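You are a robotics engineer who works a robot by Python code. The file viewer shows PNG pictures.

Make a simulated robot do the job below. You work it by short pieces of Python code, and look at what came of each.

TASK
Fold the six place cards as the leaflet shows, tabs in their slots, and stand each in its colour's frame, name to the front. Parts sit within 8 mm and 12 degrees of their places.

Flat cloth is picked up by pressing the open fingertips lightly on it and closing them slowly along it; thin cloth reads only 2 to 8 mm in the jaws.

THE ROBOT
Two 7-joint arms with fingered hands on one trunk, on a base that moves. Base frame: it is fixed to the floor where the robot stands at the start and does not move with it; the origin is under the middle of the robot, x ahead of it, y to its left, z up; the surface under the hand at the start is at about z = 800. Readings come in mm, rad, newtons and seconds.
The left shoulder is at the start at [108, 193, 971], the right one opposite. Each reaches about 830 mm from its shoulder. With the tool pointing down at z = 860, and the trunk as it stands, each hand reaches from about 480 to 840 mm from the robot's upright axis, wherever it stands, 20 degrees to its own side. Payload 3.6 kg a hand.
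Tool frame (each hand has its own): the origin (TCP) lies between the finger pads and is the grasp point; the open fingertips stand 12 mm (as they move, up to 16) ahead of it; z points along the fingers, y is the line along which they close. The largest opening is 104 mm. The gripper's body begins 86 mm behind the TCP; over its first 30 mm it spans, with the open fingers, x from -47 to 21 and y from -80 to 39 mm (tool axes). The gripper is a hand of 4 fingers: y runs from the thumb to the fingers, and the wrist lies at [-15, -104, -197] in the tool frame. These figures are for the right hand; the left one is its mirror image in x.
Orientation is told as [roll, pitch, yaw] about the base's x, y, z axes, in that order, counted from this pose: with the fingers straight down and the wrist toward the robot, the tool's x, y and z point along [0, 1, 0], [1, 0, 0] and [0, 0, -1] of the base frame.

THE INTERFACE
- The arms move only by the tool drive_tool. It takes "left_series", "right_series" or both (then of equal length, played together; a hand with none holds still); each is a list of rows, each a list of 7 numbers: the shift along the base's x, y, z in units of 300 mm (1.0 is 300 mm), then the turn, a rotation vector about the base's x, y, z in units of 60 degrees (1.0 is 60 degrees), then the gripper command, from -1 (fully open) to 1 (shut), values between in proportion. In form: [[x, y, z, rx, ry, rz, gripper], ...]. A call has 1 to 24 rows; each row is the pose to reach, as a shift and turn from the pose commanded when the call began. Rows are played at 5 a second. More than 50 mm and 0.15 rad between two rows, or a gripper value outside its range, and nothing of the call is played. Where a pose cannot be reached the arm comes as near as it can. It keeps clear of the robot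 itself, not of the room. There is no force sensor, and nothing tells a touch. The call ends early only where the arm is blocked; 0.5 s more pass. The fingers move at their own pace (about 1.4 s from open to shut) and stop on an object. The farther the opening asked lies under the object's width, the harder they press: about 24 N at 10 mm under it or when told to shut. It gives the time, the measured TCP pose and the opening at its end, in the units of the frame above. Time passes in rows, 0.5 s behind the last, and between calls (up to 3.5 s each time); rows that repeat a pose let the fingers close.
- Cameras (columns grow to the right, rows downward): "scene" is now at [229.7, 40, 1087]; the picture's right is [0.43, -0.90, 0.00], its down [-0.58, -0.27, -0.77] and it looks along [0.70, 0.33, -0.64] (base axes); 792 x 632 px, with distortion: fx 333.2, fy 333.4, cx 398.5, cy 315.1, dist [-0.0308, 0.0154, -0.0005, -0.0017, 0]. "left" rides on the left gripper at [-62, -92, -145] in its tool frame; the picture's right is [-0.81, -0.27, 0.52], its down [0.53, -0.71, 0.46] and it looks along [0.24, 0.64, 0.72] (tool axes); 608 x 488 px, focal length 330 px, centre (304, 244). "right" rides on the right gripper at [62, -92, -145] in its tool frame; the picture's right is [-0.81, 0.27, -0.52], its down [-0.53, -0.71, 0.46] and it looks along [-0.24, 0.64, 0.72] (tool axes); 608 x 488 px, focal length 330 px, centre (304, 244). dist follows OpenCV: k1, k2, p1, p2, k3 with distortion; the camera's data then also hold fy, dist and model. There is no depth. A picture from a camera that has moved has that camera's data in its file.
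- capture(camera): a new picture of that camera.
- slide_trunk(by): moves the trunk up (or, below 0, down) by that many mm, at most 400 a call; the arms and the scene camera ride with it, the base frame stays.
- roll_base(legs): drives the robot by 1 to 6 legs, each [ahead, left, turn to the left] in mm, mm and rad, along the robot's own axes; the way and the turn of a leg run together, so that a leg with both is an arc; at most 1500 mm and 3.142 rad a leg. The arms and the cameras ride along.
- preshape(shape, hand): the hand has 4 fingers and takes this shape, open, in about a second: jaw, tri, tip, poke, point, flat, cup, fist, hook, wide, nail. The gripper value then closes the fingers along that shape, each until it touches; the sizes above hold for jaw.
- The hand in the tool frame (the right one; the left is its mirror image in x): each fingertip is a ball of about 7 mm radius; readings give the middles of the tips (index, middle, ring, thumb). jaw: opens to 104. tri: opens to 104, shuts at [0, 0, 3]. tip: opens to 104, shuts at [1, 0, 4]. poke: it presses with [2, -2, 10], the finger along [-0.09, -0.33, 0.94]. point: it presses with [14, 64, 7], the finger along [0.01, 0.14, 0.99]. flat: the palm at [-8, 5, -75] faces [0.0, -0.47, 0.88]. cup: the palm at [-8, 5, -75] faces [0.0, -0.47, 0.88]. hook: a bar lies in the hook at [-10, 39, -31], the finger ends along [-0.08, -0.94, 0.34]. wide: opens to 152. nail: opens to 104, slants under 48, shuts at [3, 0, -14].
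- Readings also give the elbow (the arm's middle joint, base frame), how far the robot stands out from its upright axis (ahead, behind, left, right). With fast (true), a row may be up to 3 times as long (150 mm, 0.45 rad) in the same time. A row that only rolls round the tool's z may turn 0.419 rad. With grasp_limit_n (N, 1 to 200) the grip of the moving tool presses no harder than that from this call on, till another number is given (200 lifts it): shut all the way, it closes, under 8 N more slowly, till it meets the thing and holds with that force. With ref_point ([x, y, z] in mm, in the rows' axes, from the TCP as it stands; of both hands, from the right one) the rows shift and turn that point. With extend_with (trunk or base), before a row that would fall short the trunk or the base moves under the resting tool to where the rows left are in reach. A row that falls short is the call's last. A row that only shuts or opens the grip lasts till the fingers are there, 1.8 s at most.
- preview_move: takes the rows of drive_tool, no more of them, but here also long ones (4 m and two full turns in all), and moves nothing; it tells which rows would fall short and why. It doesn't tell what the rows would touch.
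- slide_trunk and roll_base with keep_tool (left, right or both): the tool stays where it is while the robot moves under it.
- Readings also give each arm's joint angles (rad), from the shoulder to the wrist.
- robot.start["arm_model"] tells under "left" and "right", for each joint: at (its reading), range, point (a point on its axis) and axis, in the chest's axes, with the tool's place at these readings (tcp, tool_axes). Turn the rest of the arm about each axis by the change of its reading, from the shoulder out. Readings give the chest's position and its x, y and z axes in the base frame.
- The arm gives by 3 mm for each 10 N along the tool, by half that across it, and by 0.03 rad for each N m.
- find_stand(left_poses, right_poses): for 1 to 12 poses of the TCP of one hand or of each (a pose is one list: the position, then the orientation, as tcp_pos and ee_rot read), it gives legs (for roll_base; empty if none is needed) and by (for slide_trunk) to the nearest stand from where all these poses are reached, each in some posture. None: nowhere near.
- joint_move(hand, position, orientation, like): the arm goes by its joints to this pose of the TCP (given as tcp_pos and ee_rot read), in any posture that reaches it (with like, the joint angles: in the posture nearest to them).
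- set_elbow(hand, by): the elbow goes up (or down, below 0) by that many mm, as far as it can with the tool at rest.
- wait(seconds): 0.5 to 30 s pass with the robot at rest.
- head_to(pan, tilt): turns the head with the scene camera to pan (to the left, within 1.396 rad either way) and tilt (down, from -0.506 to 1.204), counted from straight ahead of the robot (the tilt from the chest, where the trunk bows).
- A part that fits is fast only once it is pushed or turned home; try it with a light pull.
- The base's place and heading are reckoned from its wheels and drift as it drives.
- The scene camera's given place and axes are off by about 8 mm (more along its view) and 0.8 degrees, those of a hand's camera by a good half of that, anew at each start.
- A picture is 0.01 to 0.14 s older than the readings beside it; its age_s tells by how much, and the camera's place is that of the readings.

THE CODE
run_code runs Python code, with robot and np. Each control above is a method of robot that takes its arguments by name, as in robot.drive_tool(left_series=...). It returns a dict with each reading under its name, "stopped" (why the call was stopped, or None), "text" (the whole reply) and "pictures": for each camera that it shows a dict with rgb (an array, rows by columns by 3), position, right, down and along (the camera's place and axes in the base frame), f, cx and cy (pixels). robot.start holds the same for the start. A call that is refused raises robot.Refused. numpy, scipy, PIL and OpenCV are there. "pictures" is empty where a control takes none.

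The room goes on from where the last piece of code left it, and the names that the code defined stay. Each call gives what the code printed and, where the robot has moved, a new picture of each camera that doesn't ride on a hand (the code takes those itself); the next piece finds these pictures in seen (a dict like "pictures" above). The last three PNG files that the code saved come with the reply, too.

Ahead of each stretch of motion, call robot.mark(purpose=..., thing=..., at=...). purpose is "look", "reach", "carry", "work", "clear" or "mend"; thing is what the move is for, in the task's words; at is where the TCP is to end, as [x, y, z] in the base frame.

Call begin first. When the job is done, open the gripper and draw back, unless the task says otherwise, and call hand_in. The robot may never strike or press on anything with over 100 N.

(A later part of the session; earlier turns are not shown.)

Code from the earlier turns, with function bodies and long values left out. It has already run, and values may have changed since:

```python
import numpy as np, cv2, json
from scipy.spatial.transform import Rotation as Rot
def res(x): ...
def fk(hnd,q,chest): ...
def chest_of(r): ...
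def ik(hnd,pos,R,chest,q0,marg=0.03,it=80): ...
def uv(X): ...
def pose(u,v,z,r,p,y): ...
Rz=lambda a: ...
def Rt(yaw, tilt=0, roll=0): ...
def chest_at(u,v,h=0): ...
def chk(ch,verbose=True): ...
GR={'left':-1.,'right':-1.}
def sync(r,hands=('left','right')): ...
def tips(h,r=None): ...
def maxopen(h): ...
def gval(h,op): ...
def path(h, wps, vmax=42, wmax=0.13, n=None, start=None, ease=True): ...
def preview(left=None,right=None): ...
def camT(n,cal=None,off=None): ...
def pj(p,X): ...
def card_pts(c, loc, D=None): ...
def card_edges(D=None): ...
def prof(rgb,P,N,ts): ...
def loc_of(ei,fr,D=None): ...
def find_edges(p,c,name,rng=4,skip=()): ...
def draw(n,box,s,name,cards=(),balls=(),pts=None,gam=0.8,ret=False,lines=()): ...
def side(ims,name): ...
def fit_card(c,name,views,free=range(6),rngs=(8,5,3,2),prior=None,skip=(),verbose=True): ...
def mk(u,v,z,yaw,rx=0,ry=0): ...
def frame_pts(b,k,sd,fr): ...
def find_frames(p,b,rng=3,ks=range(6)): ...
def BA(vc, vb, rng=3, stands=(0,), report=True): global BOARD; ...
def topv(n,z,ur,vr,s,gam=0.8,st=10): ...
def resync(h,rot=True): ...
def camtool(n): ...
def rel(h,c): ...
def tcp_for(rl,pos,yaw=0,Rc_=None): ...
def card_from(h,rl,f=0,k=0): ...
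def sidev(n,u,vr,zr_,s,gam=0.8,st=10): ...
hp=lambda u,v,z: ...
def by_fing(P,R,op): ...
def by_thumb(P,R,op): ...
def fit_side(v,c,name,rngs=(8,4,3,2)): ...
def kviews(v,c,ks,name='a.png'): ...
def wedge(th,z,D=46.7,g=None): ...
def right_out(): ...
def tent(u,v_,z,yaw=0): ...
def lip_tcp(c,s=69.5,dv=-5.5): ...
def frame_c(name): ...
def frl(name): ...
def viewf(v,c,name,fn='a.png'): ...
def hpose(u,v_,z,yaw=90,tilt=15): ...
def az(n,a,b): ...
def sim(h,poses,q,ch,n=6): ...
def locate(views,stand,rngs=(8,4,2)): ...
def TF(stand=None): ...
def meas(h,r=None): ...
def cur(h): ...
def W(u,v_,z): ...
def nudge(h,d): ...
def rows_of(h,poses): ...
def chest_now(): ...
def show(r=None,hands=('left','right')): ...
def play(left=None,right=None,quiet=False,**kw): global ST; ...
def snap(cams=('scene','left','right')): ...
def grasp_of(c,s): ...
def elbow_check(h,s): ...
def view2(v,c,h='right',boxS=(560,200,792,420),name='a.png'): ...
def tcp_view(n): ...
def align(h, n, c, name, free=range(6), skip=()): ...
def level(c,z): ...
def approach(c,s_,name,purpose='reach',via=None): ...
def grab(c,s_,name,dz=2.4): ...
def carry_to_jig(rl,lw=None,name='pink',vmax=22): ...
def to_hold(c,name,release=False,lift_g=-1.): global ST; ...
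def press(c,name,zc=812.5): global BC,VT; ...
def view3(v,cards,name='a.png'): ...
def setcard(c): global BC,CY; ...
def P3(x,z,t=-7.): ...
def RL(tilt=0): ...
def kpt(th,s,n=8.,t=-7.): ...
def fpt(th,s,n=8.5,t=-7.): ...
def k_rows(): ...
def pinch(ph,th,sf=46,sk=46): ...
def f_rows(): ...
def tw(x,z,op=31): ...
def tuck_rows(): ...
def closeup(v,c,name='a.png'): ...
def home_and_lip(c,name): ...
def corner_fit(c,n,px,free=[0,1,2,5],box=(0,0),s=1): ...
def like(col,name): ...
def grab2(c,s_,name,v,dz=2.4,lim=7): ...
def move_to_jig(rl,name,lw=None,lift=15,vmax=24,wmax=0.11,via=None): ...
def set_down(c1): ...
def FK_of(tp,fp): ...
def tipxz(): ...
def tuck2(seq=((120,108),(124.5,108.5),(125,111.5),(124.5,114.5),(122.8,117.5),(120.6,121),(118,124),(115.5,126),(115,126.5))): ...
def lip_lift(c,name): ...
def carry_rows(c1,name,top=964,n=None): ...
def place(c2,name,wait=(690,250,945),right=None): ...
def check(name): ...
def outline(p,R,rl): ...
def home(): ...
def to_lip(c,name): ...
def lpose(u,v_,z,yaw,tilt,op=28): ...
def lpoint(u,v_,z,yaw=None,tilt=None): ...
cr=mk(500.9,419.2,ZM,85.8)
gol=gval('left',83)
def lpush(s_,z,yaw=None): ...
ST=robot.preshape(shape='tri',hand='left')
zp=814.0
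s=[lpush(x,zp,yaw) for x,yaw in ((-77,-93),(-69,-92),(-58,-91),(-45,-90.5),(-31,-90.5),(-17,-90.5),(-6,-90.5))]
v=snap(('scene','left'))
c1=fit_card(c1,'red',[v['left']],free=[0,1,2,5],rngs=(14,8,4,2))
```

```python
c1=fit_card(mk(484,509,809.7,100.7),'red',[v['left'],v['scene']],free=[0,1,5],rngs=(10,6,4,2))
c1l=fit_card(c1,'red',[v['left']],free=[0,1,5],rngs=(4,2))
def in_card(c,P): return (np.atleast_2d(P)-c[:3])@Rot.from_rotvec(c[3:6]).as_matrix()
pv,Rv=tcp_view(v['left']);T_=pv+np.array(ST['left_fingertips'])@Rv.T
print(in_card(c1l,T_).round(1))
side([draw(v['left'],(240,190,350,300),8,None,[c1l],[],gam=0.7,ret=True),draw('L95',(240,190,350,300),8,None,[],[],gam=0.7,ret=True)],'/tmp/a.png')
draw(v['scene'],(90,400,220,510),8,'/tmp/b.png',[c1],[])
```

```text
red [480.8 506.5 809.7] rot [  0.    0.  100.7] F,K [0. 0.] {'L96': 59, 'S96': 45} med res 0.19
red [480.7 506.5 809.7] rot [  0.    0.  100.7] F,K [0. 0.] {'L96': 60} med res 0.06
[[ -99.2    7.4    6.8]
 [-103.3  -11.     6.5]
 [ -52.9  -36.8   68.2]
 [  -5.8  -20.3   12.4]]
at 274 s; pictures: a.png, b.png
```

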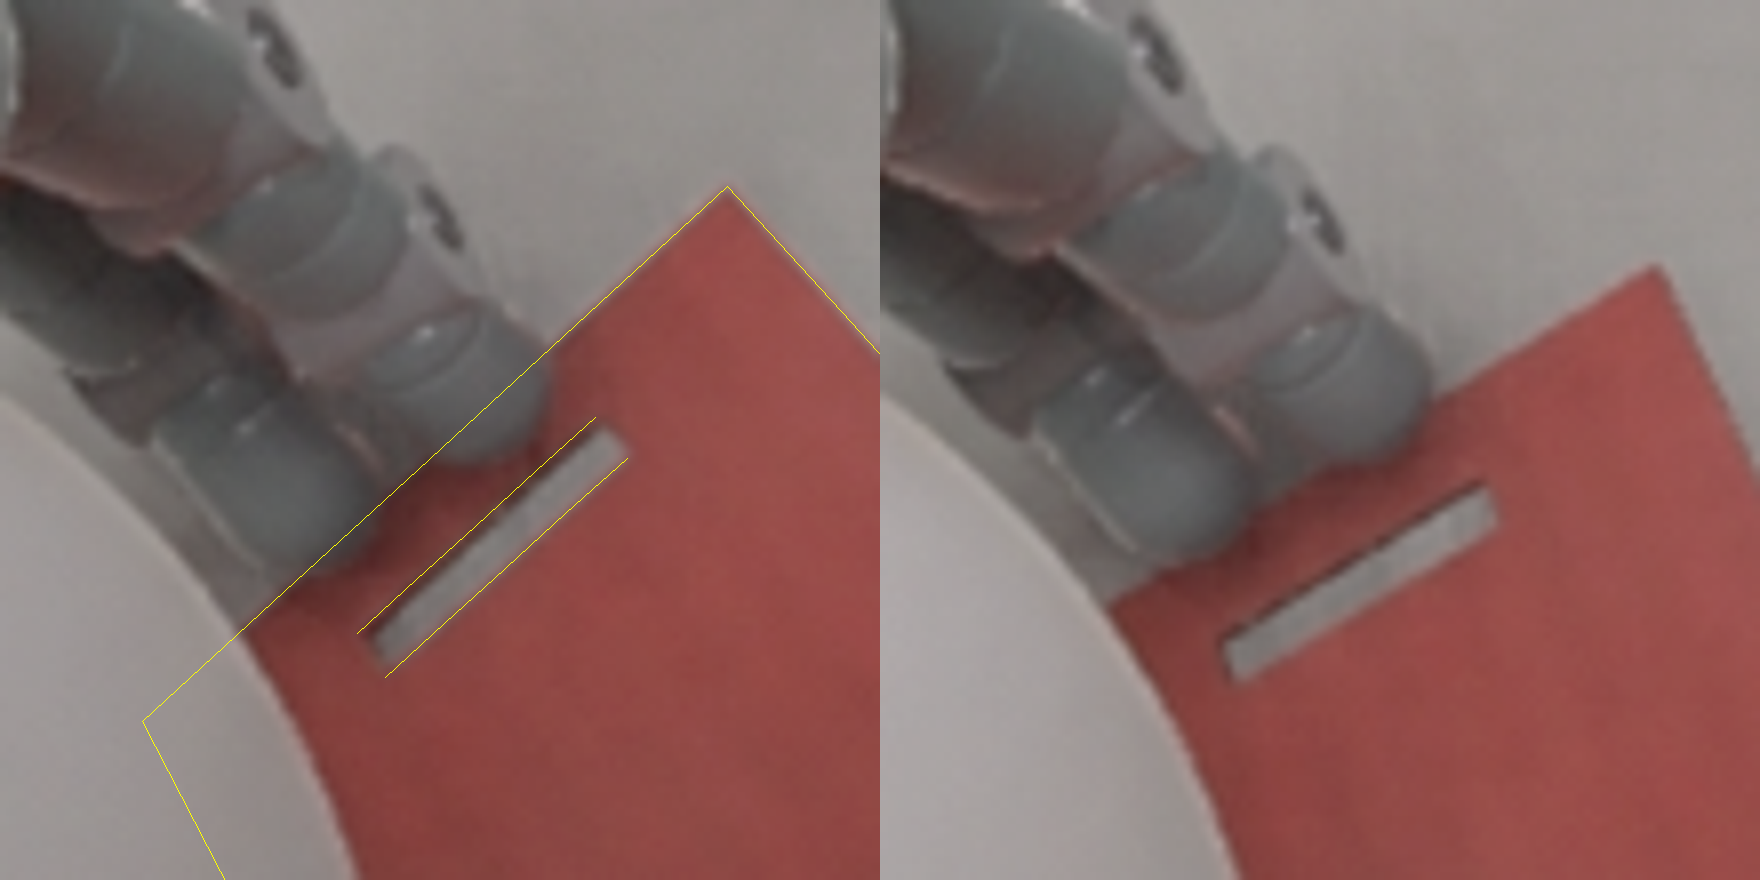

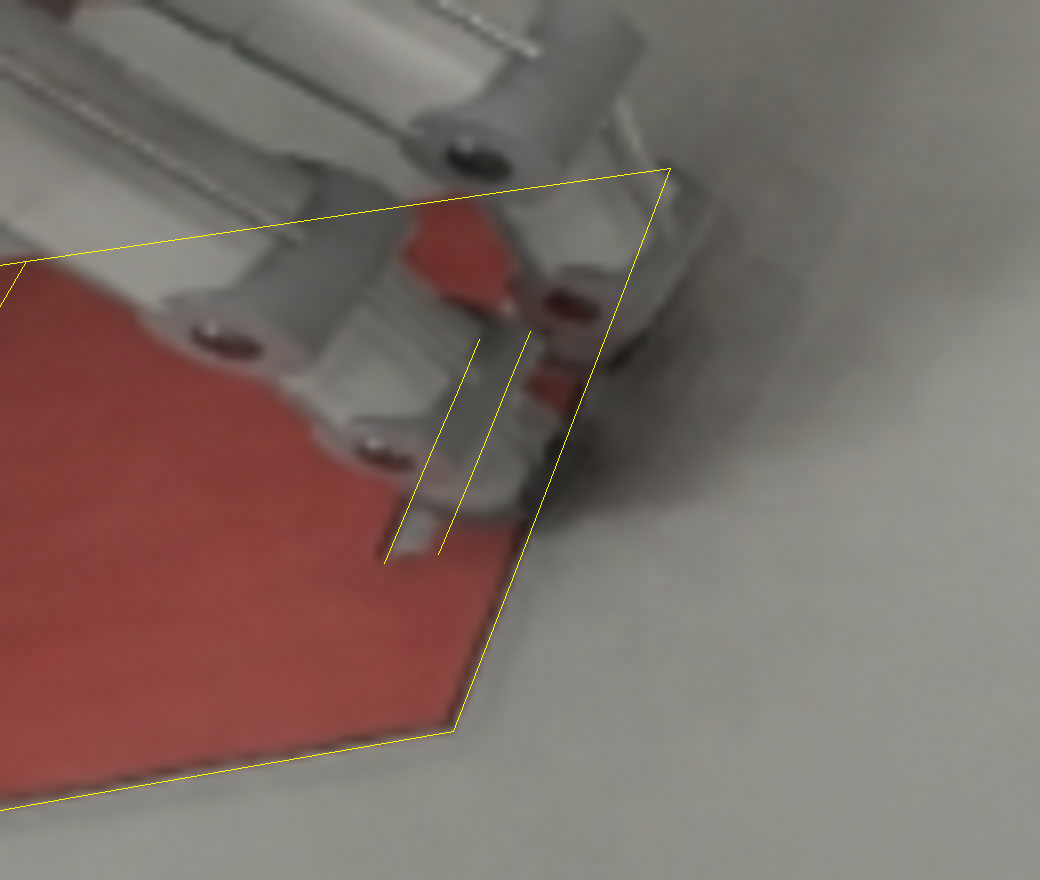

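```python
def push_on(L,phi,dyaw=0,dz=0):
    p,R=cur('left');f=p+R@np.array([0,48.5,4.0]);d=np.array([np.cos(np.radians(phi)),np.sin(np.radians(phi)),0]);n=max(3,int(np.ceil(L/9)));out=[]
    for x in np.arange(1,n+1)/n:
        x=0.6*x+0.4*(3*x*x-2*x**3);R2=Rz(np.radians(dyaw*x))@R;out.append((f+d*L*x+[0,0,dz*x]-R2@np.array([0,48.5,4.0]),R2,GR['left']))
    play(left=out)
    return d*L
def look_red(c,d):
    v=snap(('scene','left'));c=c.copy();c[:3]+=d
    c=fit_card(c,'red',[v['left']],free=[0,1,5],rngs=(14,8,4,2))
    pv,Rv=tcp_view(v['left']);print(in_card(c,pv+np.array(ST['left_fingertips'])@Rv.T).round(1).tolist())
    side([draw(v['left'],(150,150,550,488),2.2,None,[c],[],ret=True),draw(v['left'],(240,190,350,300),6.7,None,[c],[],gam=0.7,ret=True)],'/tmp/a.png')
    return v,c
d=push_on(30,105);v,c1=look_red(c1l,d)
```

```text
left tcp [495.9 488.1 823.2] err [ 2.8 -2.3  2.2] rot [-0.9 -0.4 -0. ] open 82.1 tri elbow [247. 685. 973.]
   tips [[486.5, 441.1, 816.5], [505.0, 437.8, 817.6], [521.0, 493.3, 878.6], [496.1, 536.5, 822.8]]  tool [[-9.0, 47.3, 4.5], [9.5, 50.4, 3.4], [25.5, -7.9, -54.9], [-0.2, -48.3, 2.6]]
{'scene': 'S97', 'left': 'L97'}
red [479.  540.9 809.7] rot [ 0.   0.  91.2] F,K [0. 0.] {'L97': 19} med res 0.44
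[[-101.6, -6.7, 6.7], [-105.3, -25.1, 7.8], [-50.3, -42.2, 68.9], [-6.5, -18.2, 13.1]]
at 275 s; pictures: scene, a.png
```

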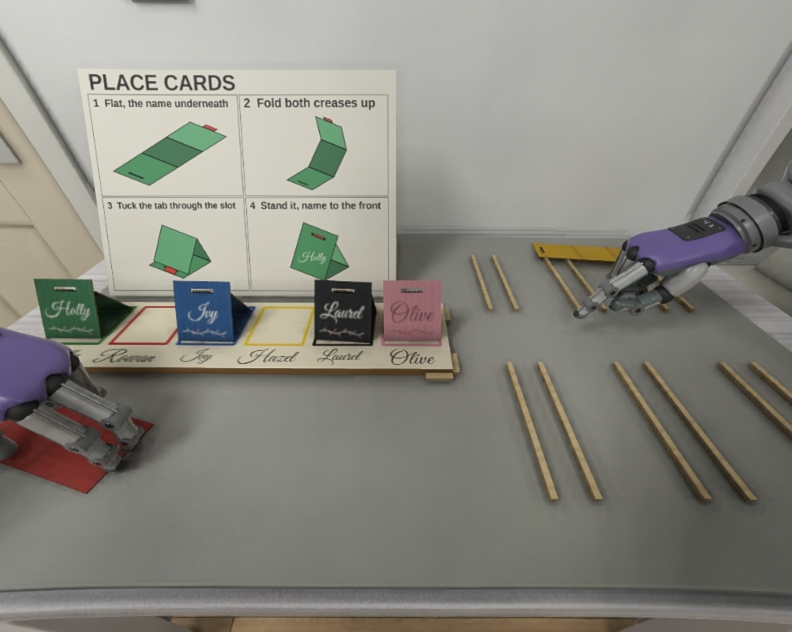

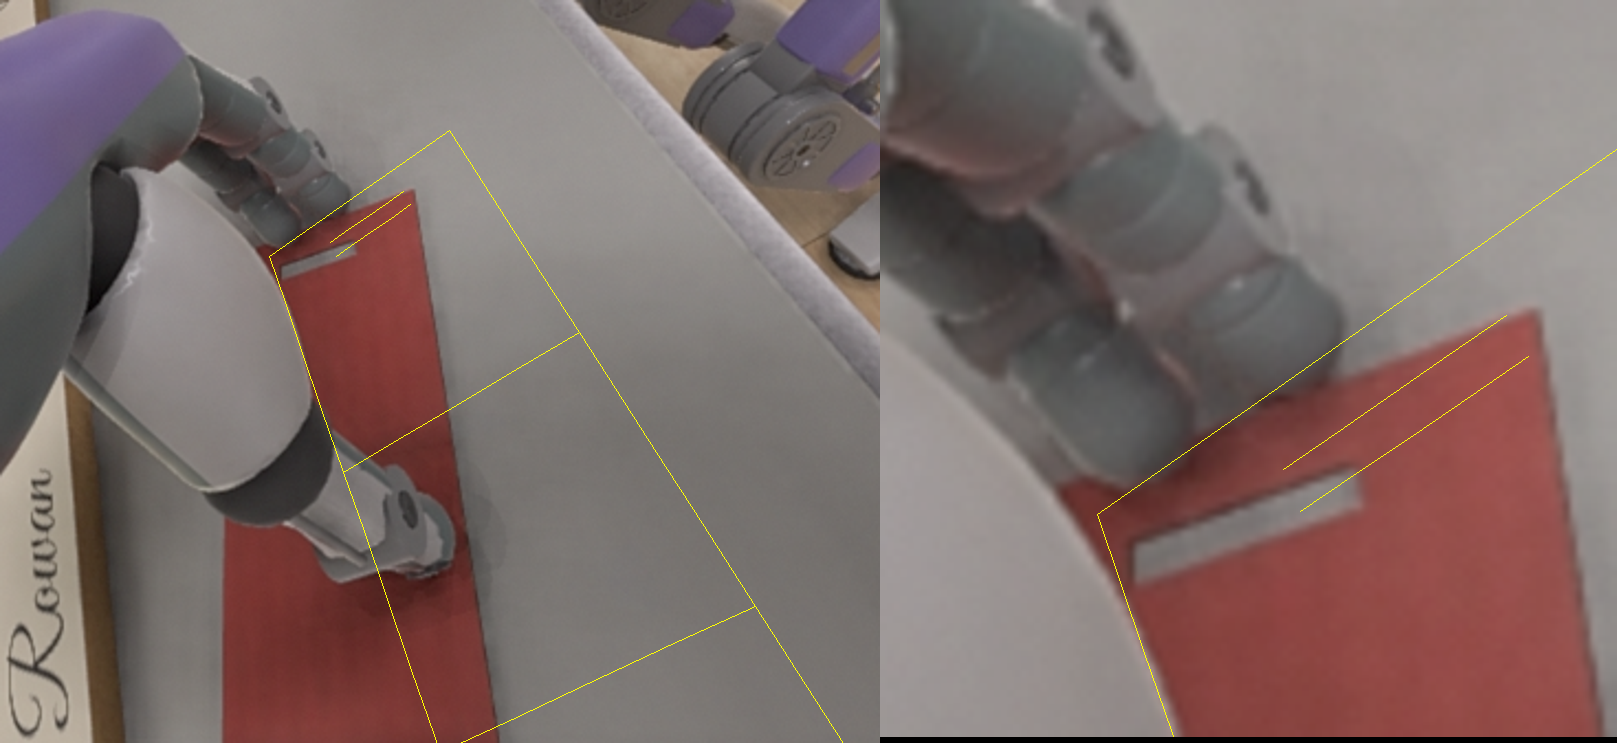

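```python
c1=fit_card(mk(526,538,809.7,72),'red',[v['left'],v['scene']],free=[0,1,5],rngs=(16,10,6,4,2))
c1=fit_card(c1,'red',[v['left']],free=[0,1,5],rngs=(4,2))
pv,Rv=tcp_view(v['left']);print(in_card(c1,pv+np.array(ST['left_fingertips'])@Rv.T).round(1).tolist())
print(card_pts(c1,[(-102,34),(-102,-34),(88.5,34),(88.5,-34)]).round())
draw(v['left'],(0,0,608,488),2,'/tmp/a.png',[c1],[],lines=[[(404,643.5,809),(584,643.5,809)],[(584,600,809),(584,632,809)]])
```

```text
red [524.9 537.5 809.7] rot [ 0.   0.  74.1] F,K [0. 0.] {'L97': 55, 'S97': 37} med res 0.26
red [525.  537.6 809.7] rot [ 0.   0.  74.1] F,K [0. 0.] {'L97': 55} med res 0.16
[[-104.6, 8.8, 6.7], [-102.8, -9.8, 7.8], [-45.1, -10.0, 68.9], [-10.4, 25.8, 13.1]]
[[464. 449. 810.]
 [530. 430. 810.]
 [516. 632. 810.]
 [582. 613. 810.]]
at 275 s; pictures: a.png
```

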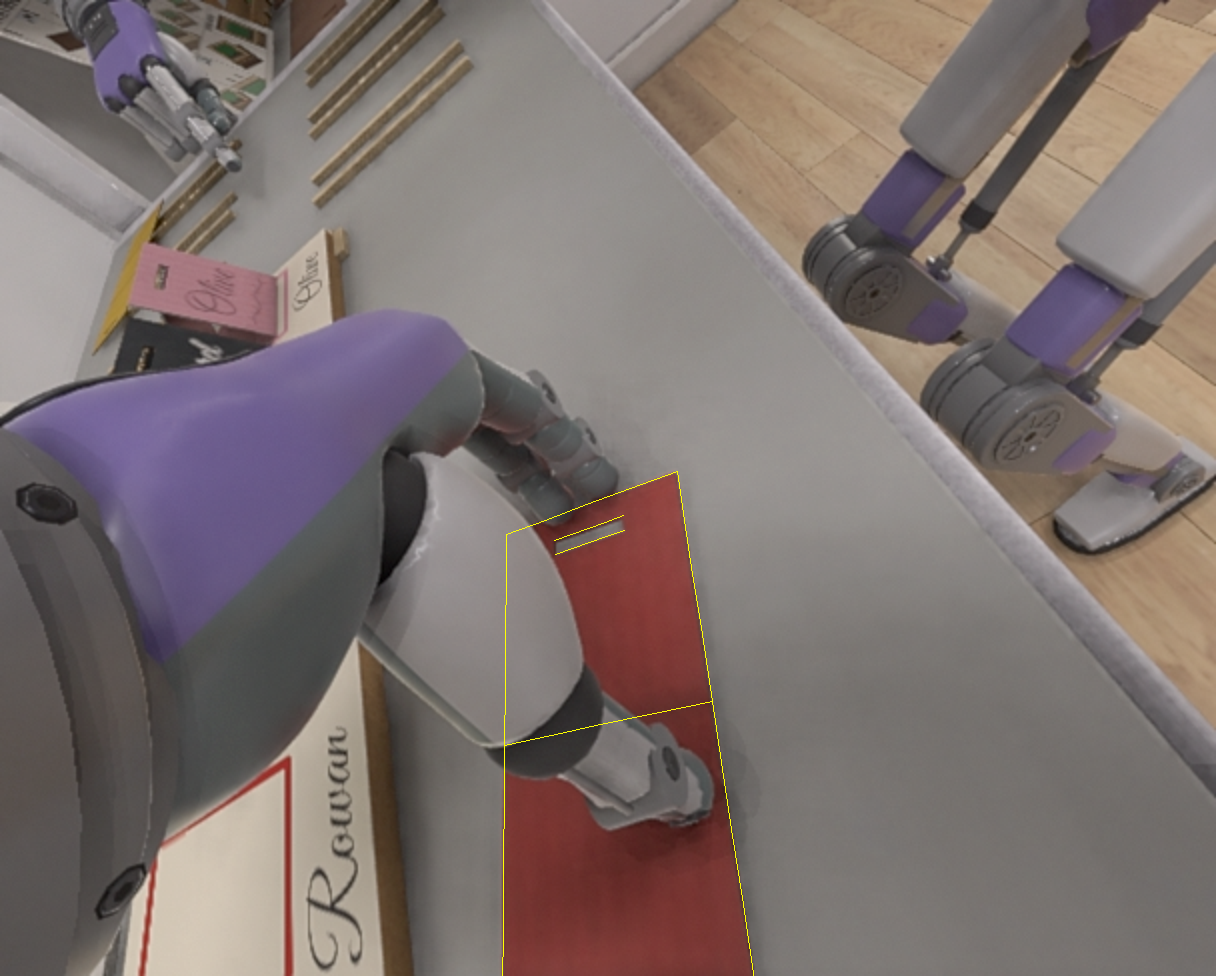

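```python
def look_red(c,d,yaws=(-24,-16,-8,0,8,16,24)):
    v=snap(('scene','left'));best=None
    f0=card_pts(c,[[-102,0]])[0]+d;y0=np.degrees(c[5])
    for dy in yaws:
        a=np.radians(y0+dy);cc=mk(f0[0]+102*np.cos(a),f0[1]+102*np.sin(a),809.7,y0+dy)
        cc=fit_card(cc,'red',[v['left']],free=[0,1,5],rngs=(14,8,4,2),verbose=False);n_=len(find_edges(camT(v['left']),cc,'red',1.5)[0])
        if best is None or n_>best[0]: best=(n_,cc)
    c=fit_card(best[1],'red',[v['left']],free=[0,1,5],rngs=(3,2))
    pv,Rv=tcp_view(v['left']);print(in_card(c,pv+np.array(ST['left_fingertips'])@Rv.T).round(1).tolist());print(card_pts(c,[(-102,34),(-102,-34),(88.5,34),(88.5,-34)])[:,:2].round().tolist())
    side([draw(v['left'],(150,150,550,488),2.2,None,[c],[],ret=True),draw(v['left'],(240,190,350,300),6.7,None,[c],[],gam=0.7,ret=True)],'/tmp/a.png')
    return v,c
d=push_on(25,90,dyaw=6);v,c1=look_red(c1,d)
```

```text
left tcp [489.6 512.4 822.8] err [ 1.5 -2.7  1.8] rot [-0.8 -0.3 -0.1] open 82.1 tri elbow [219. 682. 967.]
   tips [[485.1, 464.8, 816.1], [502.7, 464.1, 816.6], [514.3, 520.2, 878.1], [484.9, 560.6, 822.4]]  tool [[-9.0, 47.3, 4.5], [8.5, 49.6, 4.0], [25.5, -7.9, -54.9], [-0.2, -48.3, 2.6]]
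{'scene': 'S98', 'left': 'L98'}
red [505.9 567.4 809.7] rot [ 0.   0.  83.4] F,K [0. 0.] {'L98': 56} med res 0.18
[[-104.2, 7.6, 6.0], [-102.8, -10.0, 6.5], [-45.9, -15.0, 68.2], [-9.0, 18.8, 12.5]]
[[460.0, 470.0], [528.0, 462.0], [482.0, 659.0], [550.0, 651.0]]
at 276 s; pictures: scene, a.png
```

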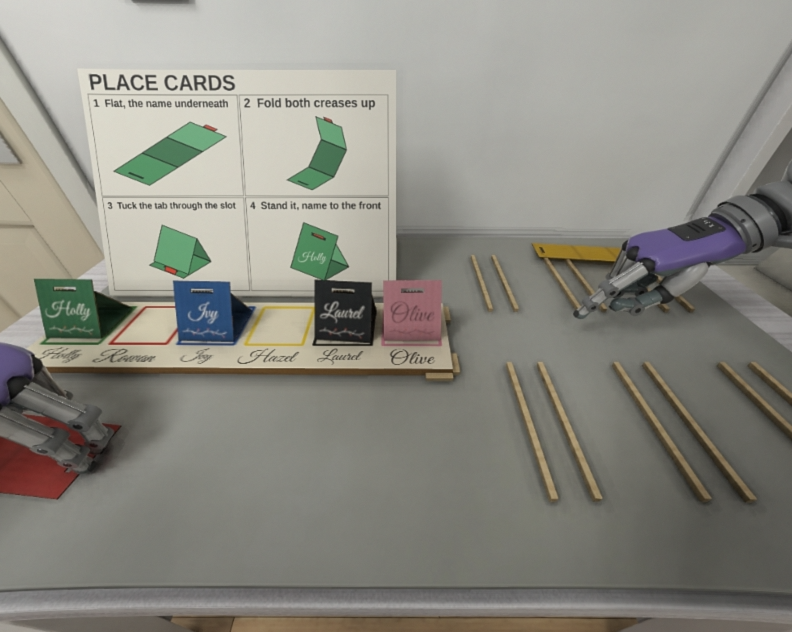

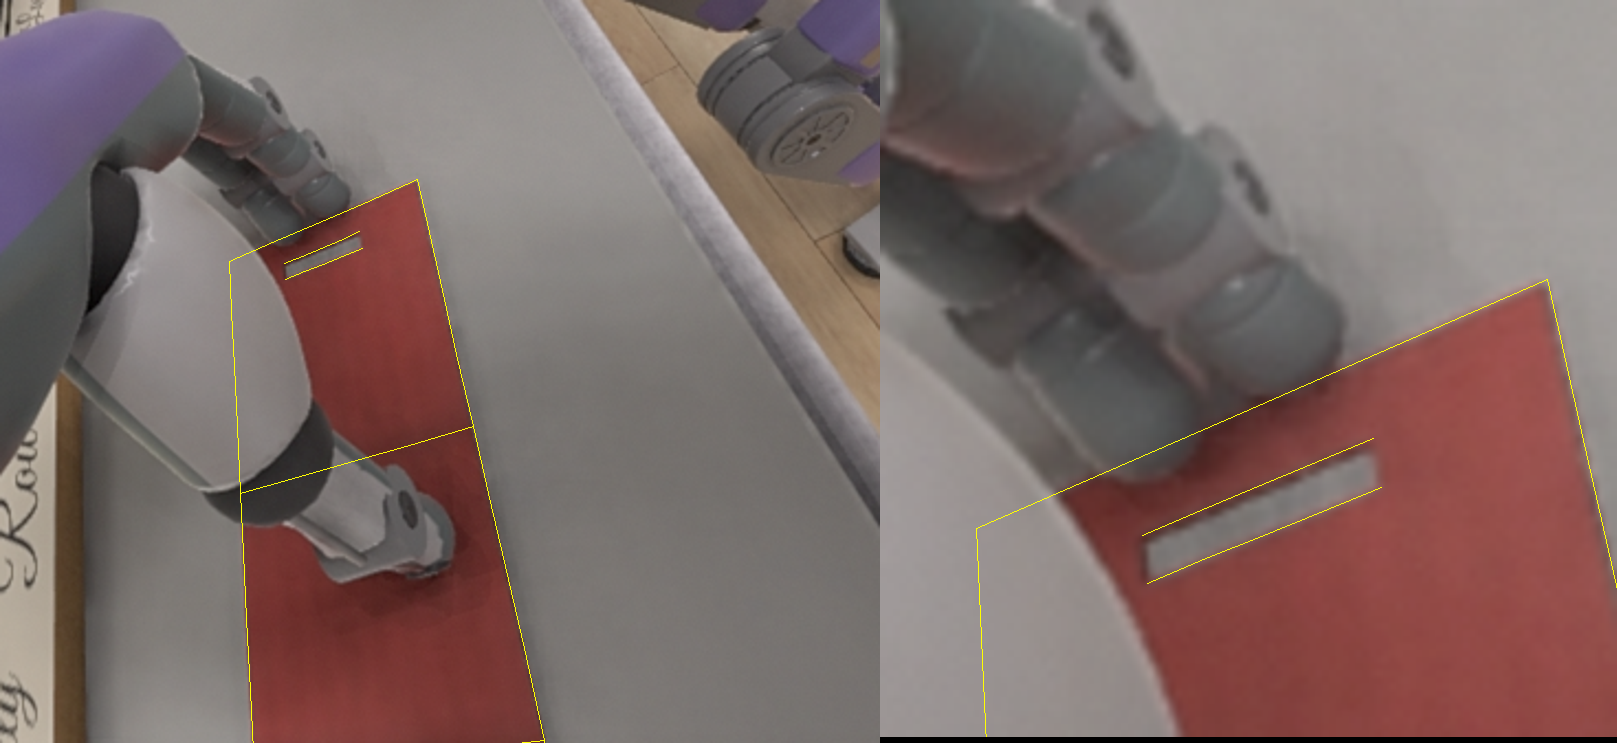

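```python
d=push_on(49,87,dyaw=1);v,c1=look_red(c1,d)
draw(v['left'],(0,0,608,488),2,'/tmp/b.png',[c1],[],lines=[[(404,643.5,809),(584,643.5,809)],[(584,600,809),(584,632,809)]])
```

```text
left tcp [491.  563.1 822.8] err [ 1.2 -0.9  1.8] rot [-0.6 -0.2 -0.3] open 78.2 tri elbow [214. 682. 967.]
   tips [[487.5, 513.2, 816.2], [505.0, 523.6, 816.7], [515.7, 570.9, 878.1], [485.6, 611.1, 822.6]]  tool [[-8.9, 49.5, 4.1], [9.7, 41.0, 4.1], [25.5, -7.9, -54.9], [-0.2, -48.3, 2.6]]
{'scene': 'S99', 'left': 'L99'}
red [464.1 618.1 809.7] rot [  0.   0. 109.] F,K [0. 0.] {'L99': 62} med res 0.06
[[-106.8, 10.5, 7.2], [-102.7, -9.5, 7.7], [-61.4, -34.9, 69.1], [-13.6, -19.5, 13.7]]
[[465.0, 511.0], [529.0, 533.0], [403.0, 691.0], [467.0, 713.0]]
at 278 s; pictures: scene, a.png, b.png
```

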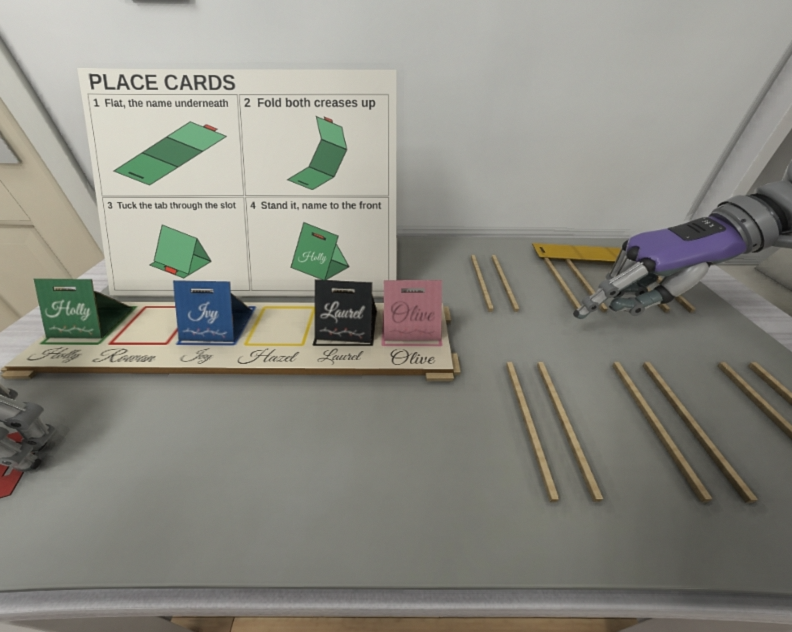

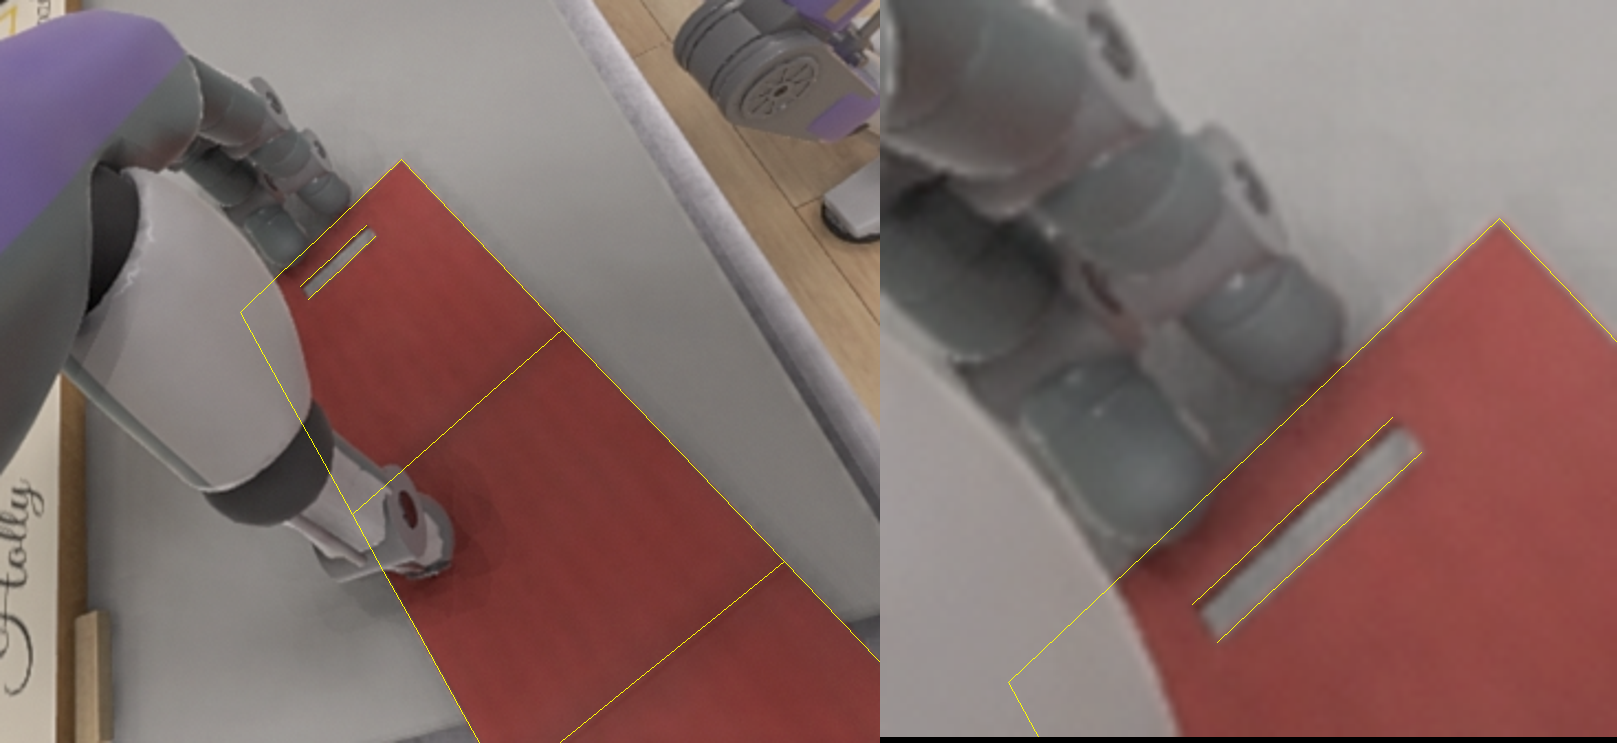

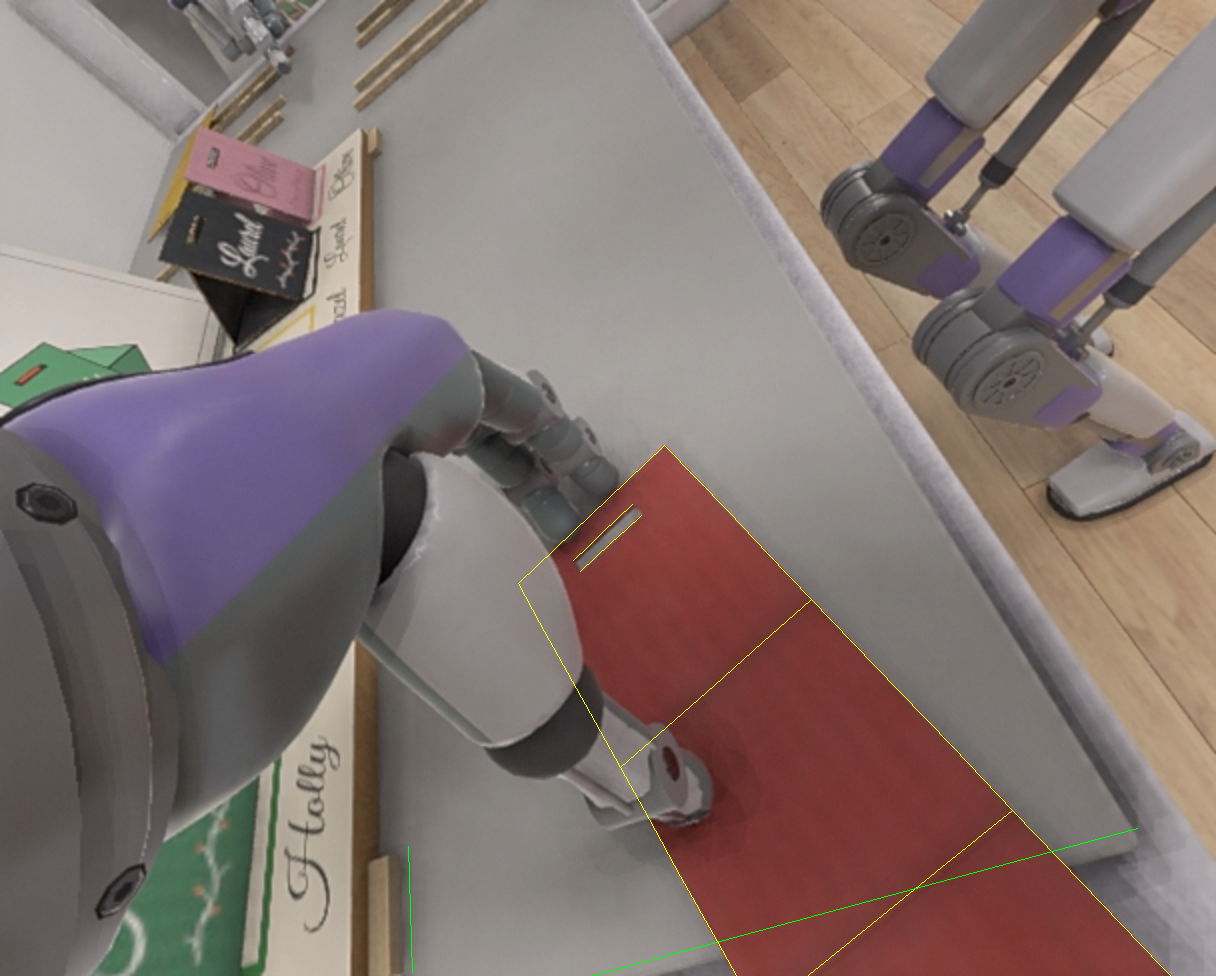

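```python
cr=c1.copy();SG=57.
def lgrasp(c,s_,z):
    p=card_pts(c,[[s_,0]])[0];yaw=np.degrees(Rot.from_rotvec(c[3:6]).as_euler('zyx')[0])-90
    return np.array([p[0],p[1],z]),Rt(yaw)
pg,Rg=lgrasp(cr,SG,812.5);p0,R0c=cur('left')
robot.mark(purpose='reach',thing='red place card',at=W(*pg))
a=(p0+[0,-2,7],R0c,gval('left',98))
s=[a]+path('left',[(p0+[-2,4,22],Rt(-76,-2),gval('left',98)),((p0+pg)/2+[0,0,28],Rt(-30),gval('left',90)),(pg+[0,0,25],Rg,gol),(pg+[0,0,14],Rg,gol)],vmax=30,wmax=0.14,start=a)
q=np.array(ST['left_joint angles']);ch=chest_now()
for p_,R_,g_ in s+[(pg,Rg,0)]:
    q,e=ik('left',p_,R_,ch,q,marg=0.0,it=60);P_=fk('left',q,ch)[2];print(p_.round(),'elbow',P_[3].round(),'wrist',P_[5].round(),'err %.1f'%e,q.round(2))
preview(left=s+[(pg,Rg,gol)])
```

```text
[490. 562. 828.] elbow [214. 684. 964.] wrist [ 494.  655. 1031.] err 0.1 [ 2.58  1.69 -1.65  1.89  2.16 -1.59 -1.18]
[489. 565. 839.] elbow [208. 684. 962.] wrist [ 485.  662. 1041.] err 0.0 [ 2.6   1.71 -1.63  1.89  2.17 -1.59 -1.11]
[487. 570. 843.] elbow [198. 683. 959.] wrist [ 474.  668. 1044.] err 0.0 [ 2.6   1.75 -1.62  1.9   2.16 -1.57 -1.05]
[485. 576. 844.] elbow [186. 682. 955.] wrist [ 461.  673. 1044.] err 0.0 [ 2.61  1.79 -1.61  1.92  2.13 -1.54 -0.97]
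[482. 583. 844.] elbow [173. 680. 950.] wrist [ 447.  677. 1044.] err 0.0 [ 2.61  1.83 -1.59  1.94  2.1  -1.51 -0.89]
[479. 591. 844.] elbow [159. 677. 946.] wrist [ 431.  681. 1043.] err 0.0 [ 2.61  1.88 -1.58  1.97  2.06 -1.48 -0.79]
[475. 599. 845.] elbow [145. 673. 941.] wrist [ 416.  683. 1043.] err 0.0 [ 2.61  1.93 -1.56  2.    2.01 -1.44 -0.69]
[472. 608. 845.] elbow [131. 669. 937.] wrist [ 400.  684. 1043.] err 0.0 [ 2.6   1.98 -1.54  2.02  1.96 -1.41 -0.59]
[468. 617. 845.] elbow [118. 664. 934.] wrist [ 386.  683. 1042.] err 0.0 [ 2.6   2.02 -1.52  2.06  1.91 -1.38 -0.47]
[464. 627. 845.] elbow [107. 660. 932.] wrist [ 374.  681. 1042.] err 0.0 [ 2.58  2.06 -1.5   2.09  1.84 -1.35 -0.35]
[460. 638. 844.] elbow [ 96. 655. 931.] wrist [ 363.  680. 1042.] err 0.0 [ 2.57  2.1  -1.48  2.11  1.78 -1.33 -0.24]
[455. 649. 844.] elbow [ 87. 651. 931.] wrist [ 354.  677. 1041.] err 0.0 [ 2.56  2.13 -1.46  2.13  1.71 -1.31 -0.12]
[451. 658. 843.] elbow [ 80. 647. 932.] wrist [ 347.  674. 1040.] err 0.0 [ 2.54  2.15 -1.45  2.16  1.64 -1.3  -0.  ]
[448. 665. 841.] elbow [ 74. 645. 933.] wrist [ 343.  669. 1039.] err 0.0 [ 2.52  2.17 -1.44  2.18  1.57 -1.3   0.12]
[446. 670. 840.] elbow [ 71. 643. 934.] wrist [ 341.  663. 1037.] err 0.0 [ 2.51  2.18 -1.44  2.21  1.51 -1.3   0.24]
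[446. 672. 838.] elbow [ 70. 642. 936.] wrist [ 341.  655. 1035.] err 0.0 [ 2.5   2.18 -1.44  2.24  1.44 -1.31  0.36]
[446. 672. 827.] elbow [ 66. 640. 935.] wrist [ 342.  652. 1024.] err 0.0 [ 2.49  2.2  -1.47  2.26  1.4  -1.28  0.39]
[446. 672. 812.] elbow [ 63. 638. 934.] wrist [ 342.  652. 1010.] err 0.0 [ 2.49  2.21 -1.52  2.26  1.37 -1.23  0.4 ]
every row is in reach
left fingertips at the last pose, as now bent (base frame): [[393.0, 741.0, 808.0], [378.0, 753.0, 808.0], [328.0, 746.0, 867.0], [302.0, 704.0, 809.0]]
at 278 s; pictures: scene
```

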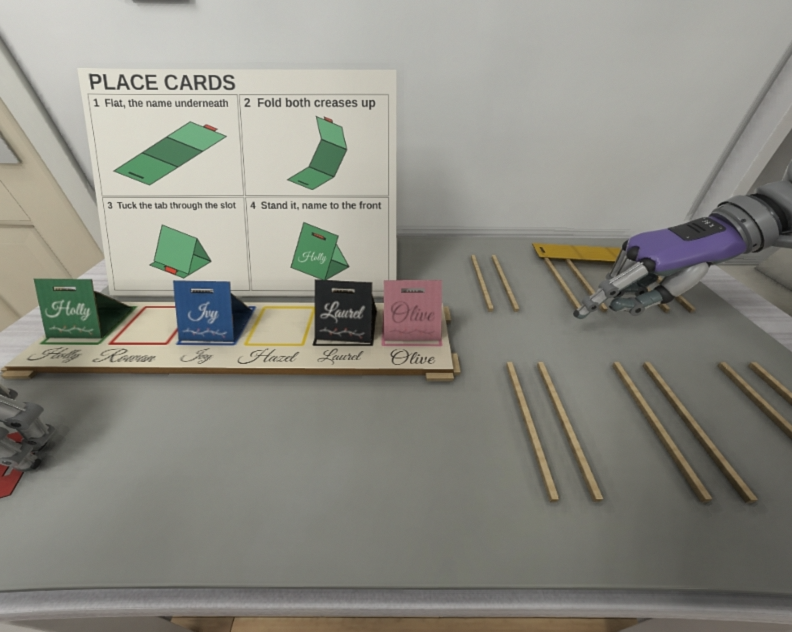

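```python
play(left=s+[s[-1]])
v=snap(('scene','left'))
c1=fit_card(cr,'red',[v['left']],free=[0,1,2,5],rngs=(10,6,4,2));c1=fit_card(c1,'red',[v['left']],free=range(6),rngs=(3,2))
pv,Rv=tcp_view(v['left']);print(pv,cur('left')[0]);print(in_card(c1,pv+np.array(ST['left_fingertips'])@Rv.T).round(1).tolist())
T_=pv+np.array(ST['left_fingertips'])@Rv.T
side([draw(v['left'],(100,0,608,488),1.8,None,[c1],T_[[0,1,3]],ret=True),topv(v['left'],809,(380,520),(600,730),6.2)],'/tmp/a.png')
```

```text
left tcp [447.4 671.  825.2] err [ 1.9 -0.9 -1.3] rot [-0.1  0.  -0. ] open 83.1 tri elbow [ 66. 638. 937.]
   tips [[495.5, 678.6, 821.1], [490.3, 695.5, 820.9], [431.6, 692.7, 880.1], [401.8, 655.1, 822.6]]  tool [[-8.5, 48.0, 4.1], [9.2, 48.6, 4.2], [25.5, -7.9, -54.9], [-0.2, -48.3, 2.6]]
{'scene': 'S100', 'left': 'L100'}
red [462.1 617.3 810.9] rot [  0.    0.  108.8] F,K [0. 0.] {'L100': 87} med res 0.08
red [461.6 617.6 811.5] rot [  0.2   0.4 108.7] F,K [0. 0.] {'L100': 87} med res 0.08
[445.812 671.426 825.471] [445.513 671.959 826.5  ]
[[47.6, -50.3, 10.2], [65.3, -50.8, 10.1], [81.5, 6.0, 68.9], [55.8, 46.1, 11.2]]
at 282 s; pictures: scene, a.png
```

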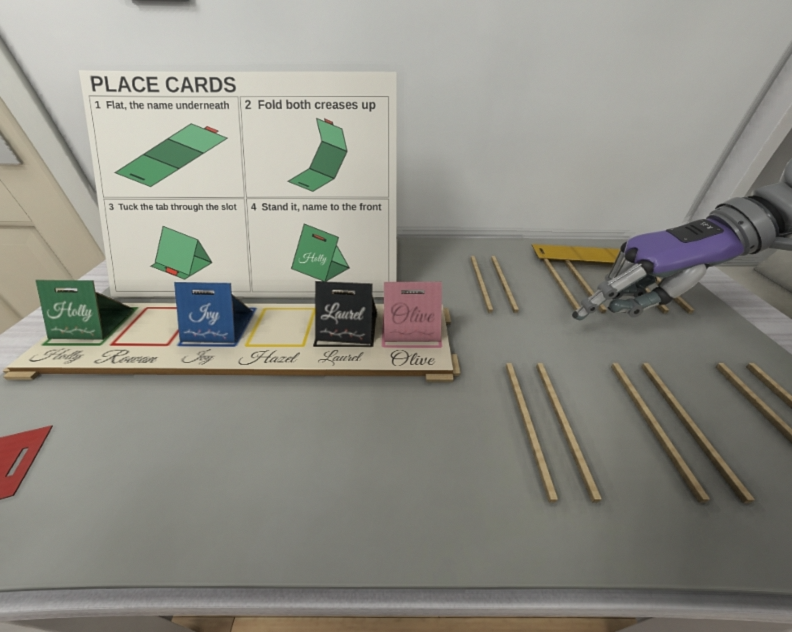

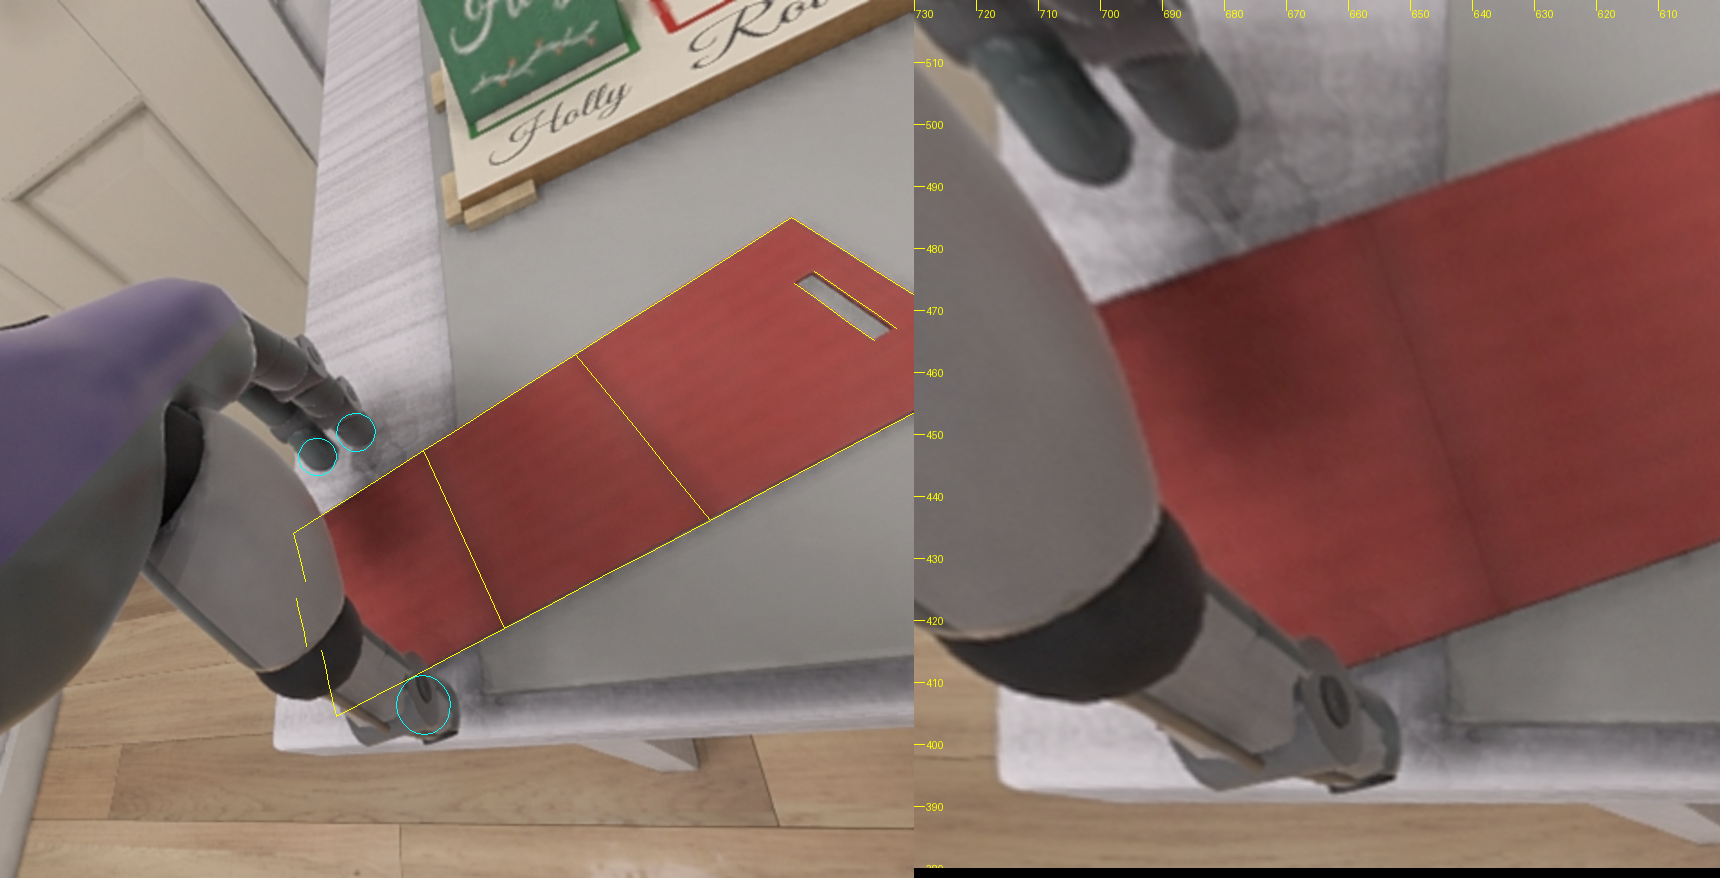

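```python
p,R=cur('left');pg=p+R@np.array([0,-1.8,0])+[0,0,-11.7];gcl=gval('left',50)
play(left=[(pg+[0,0,z],R,gol) for z in (7,2,0,0)]+[(pg,R,gcl)]*4,grasp_limit_n=7)
v=snap(('left',));c1=fit_card(c1,'red',[v['left']],rngs=(6,3,2));pv,Rv=tcp_view(v['left'])
rl=(Rv.T@(c1[:3]-pv),Rv.T@Rot.from_rotvec(c1[3:6]).as_matrix());print('in hand',rl[0],Rv.T@(card_pts(c1,[[SG,0]])[0]-pv))
T_=pv+np.array(ST['left_fingertips'])@Rv.T;print(in_card(c1,T_).round(1).tolist())
draw(v['left'],(100,100,608,488),2.4,'/tmp/a.png',[c1],T_[[0,1,3]])
```

```text
left tcp [443.6 671.8 814.7] err [-0.2  0.4 -0.1] rot [-0.1  0.  -0.1] open 64.1 tri elbow [ 62. 637. 937.]
   tips [[483.5, 676.2, 811.1], [478.6, 692.4, 810.1], [429.6, 693.7, 878.1], [406.5, 658.8, 812.1]]  tool [[-8.7, 39.2, 3.6], [8.2, 39.8, 4.5], [25.2, -6.2, -63.4], [-0.2, -39.3, 2.6]]
{'left': 'L101'}
red [462.7 617.2 811. ] rot [ -0.1  -0.2 108.8] F,K [0. 0.] {'L101': 86} med res 0.10
in hand [-57.538   0.346   3.9  ] [-0.538  0.4    3.704]
[[48.9, -38.8, -0.1], [65.8, -39.4, -1.1], [83.0, 6.2, 67.1], [57.3, 39.7, 1.4]]
at 284 s; pictures: scene, a.png
```

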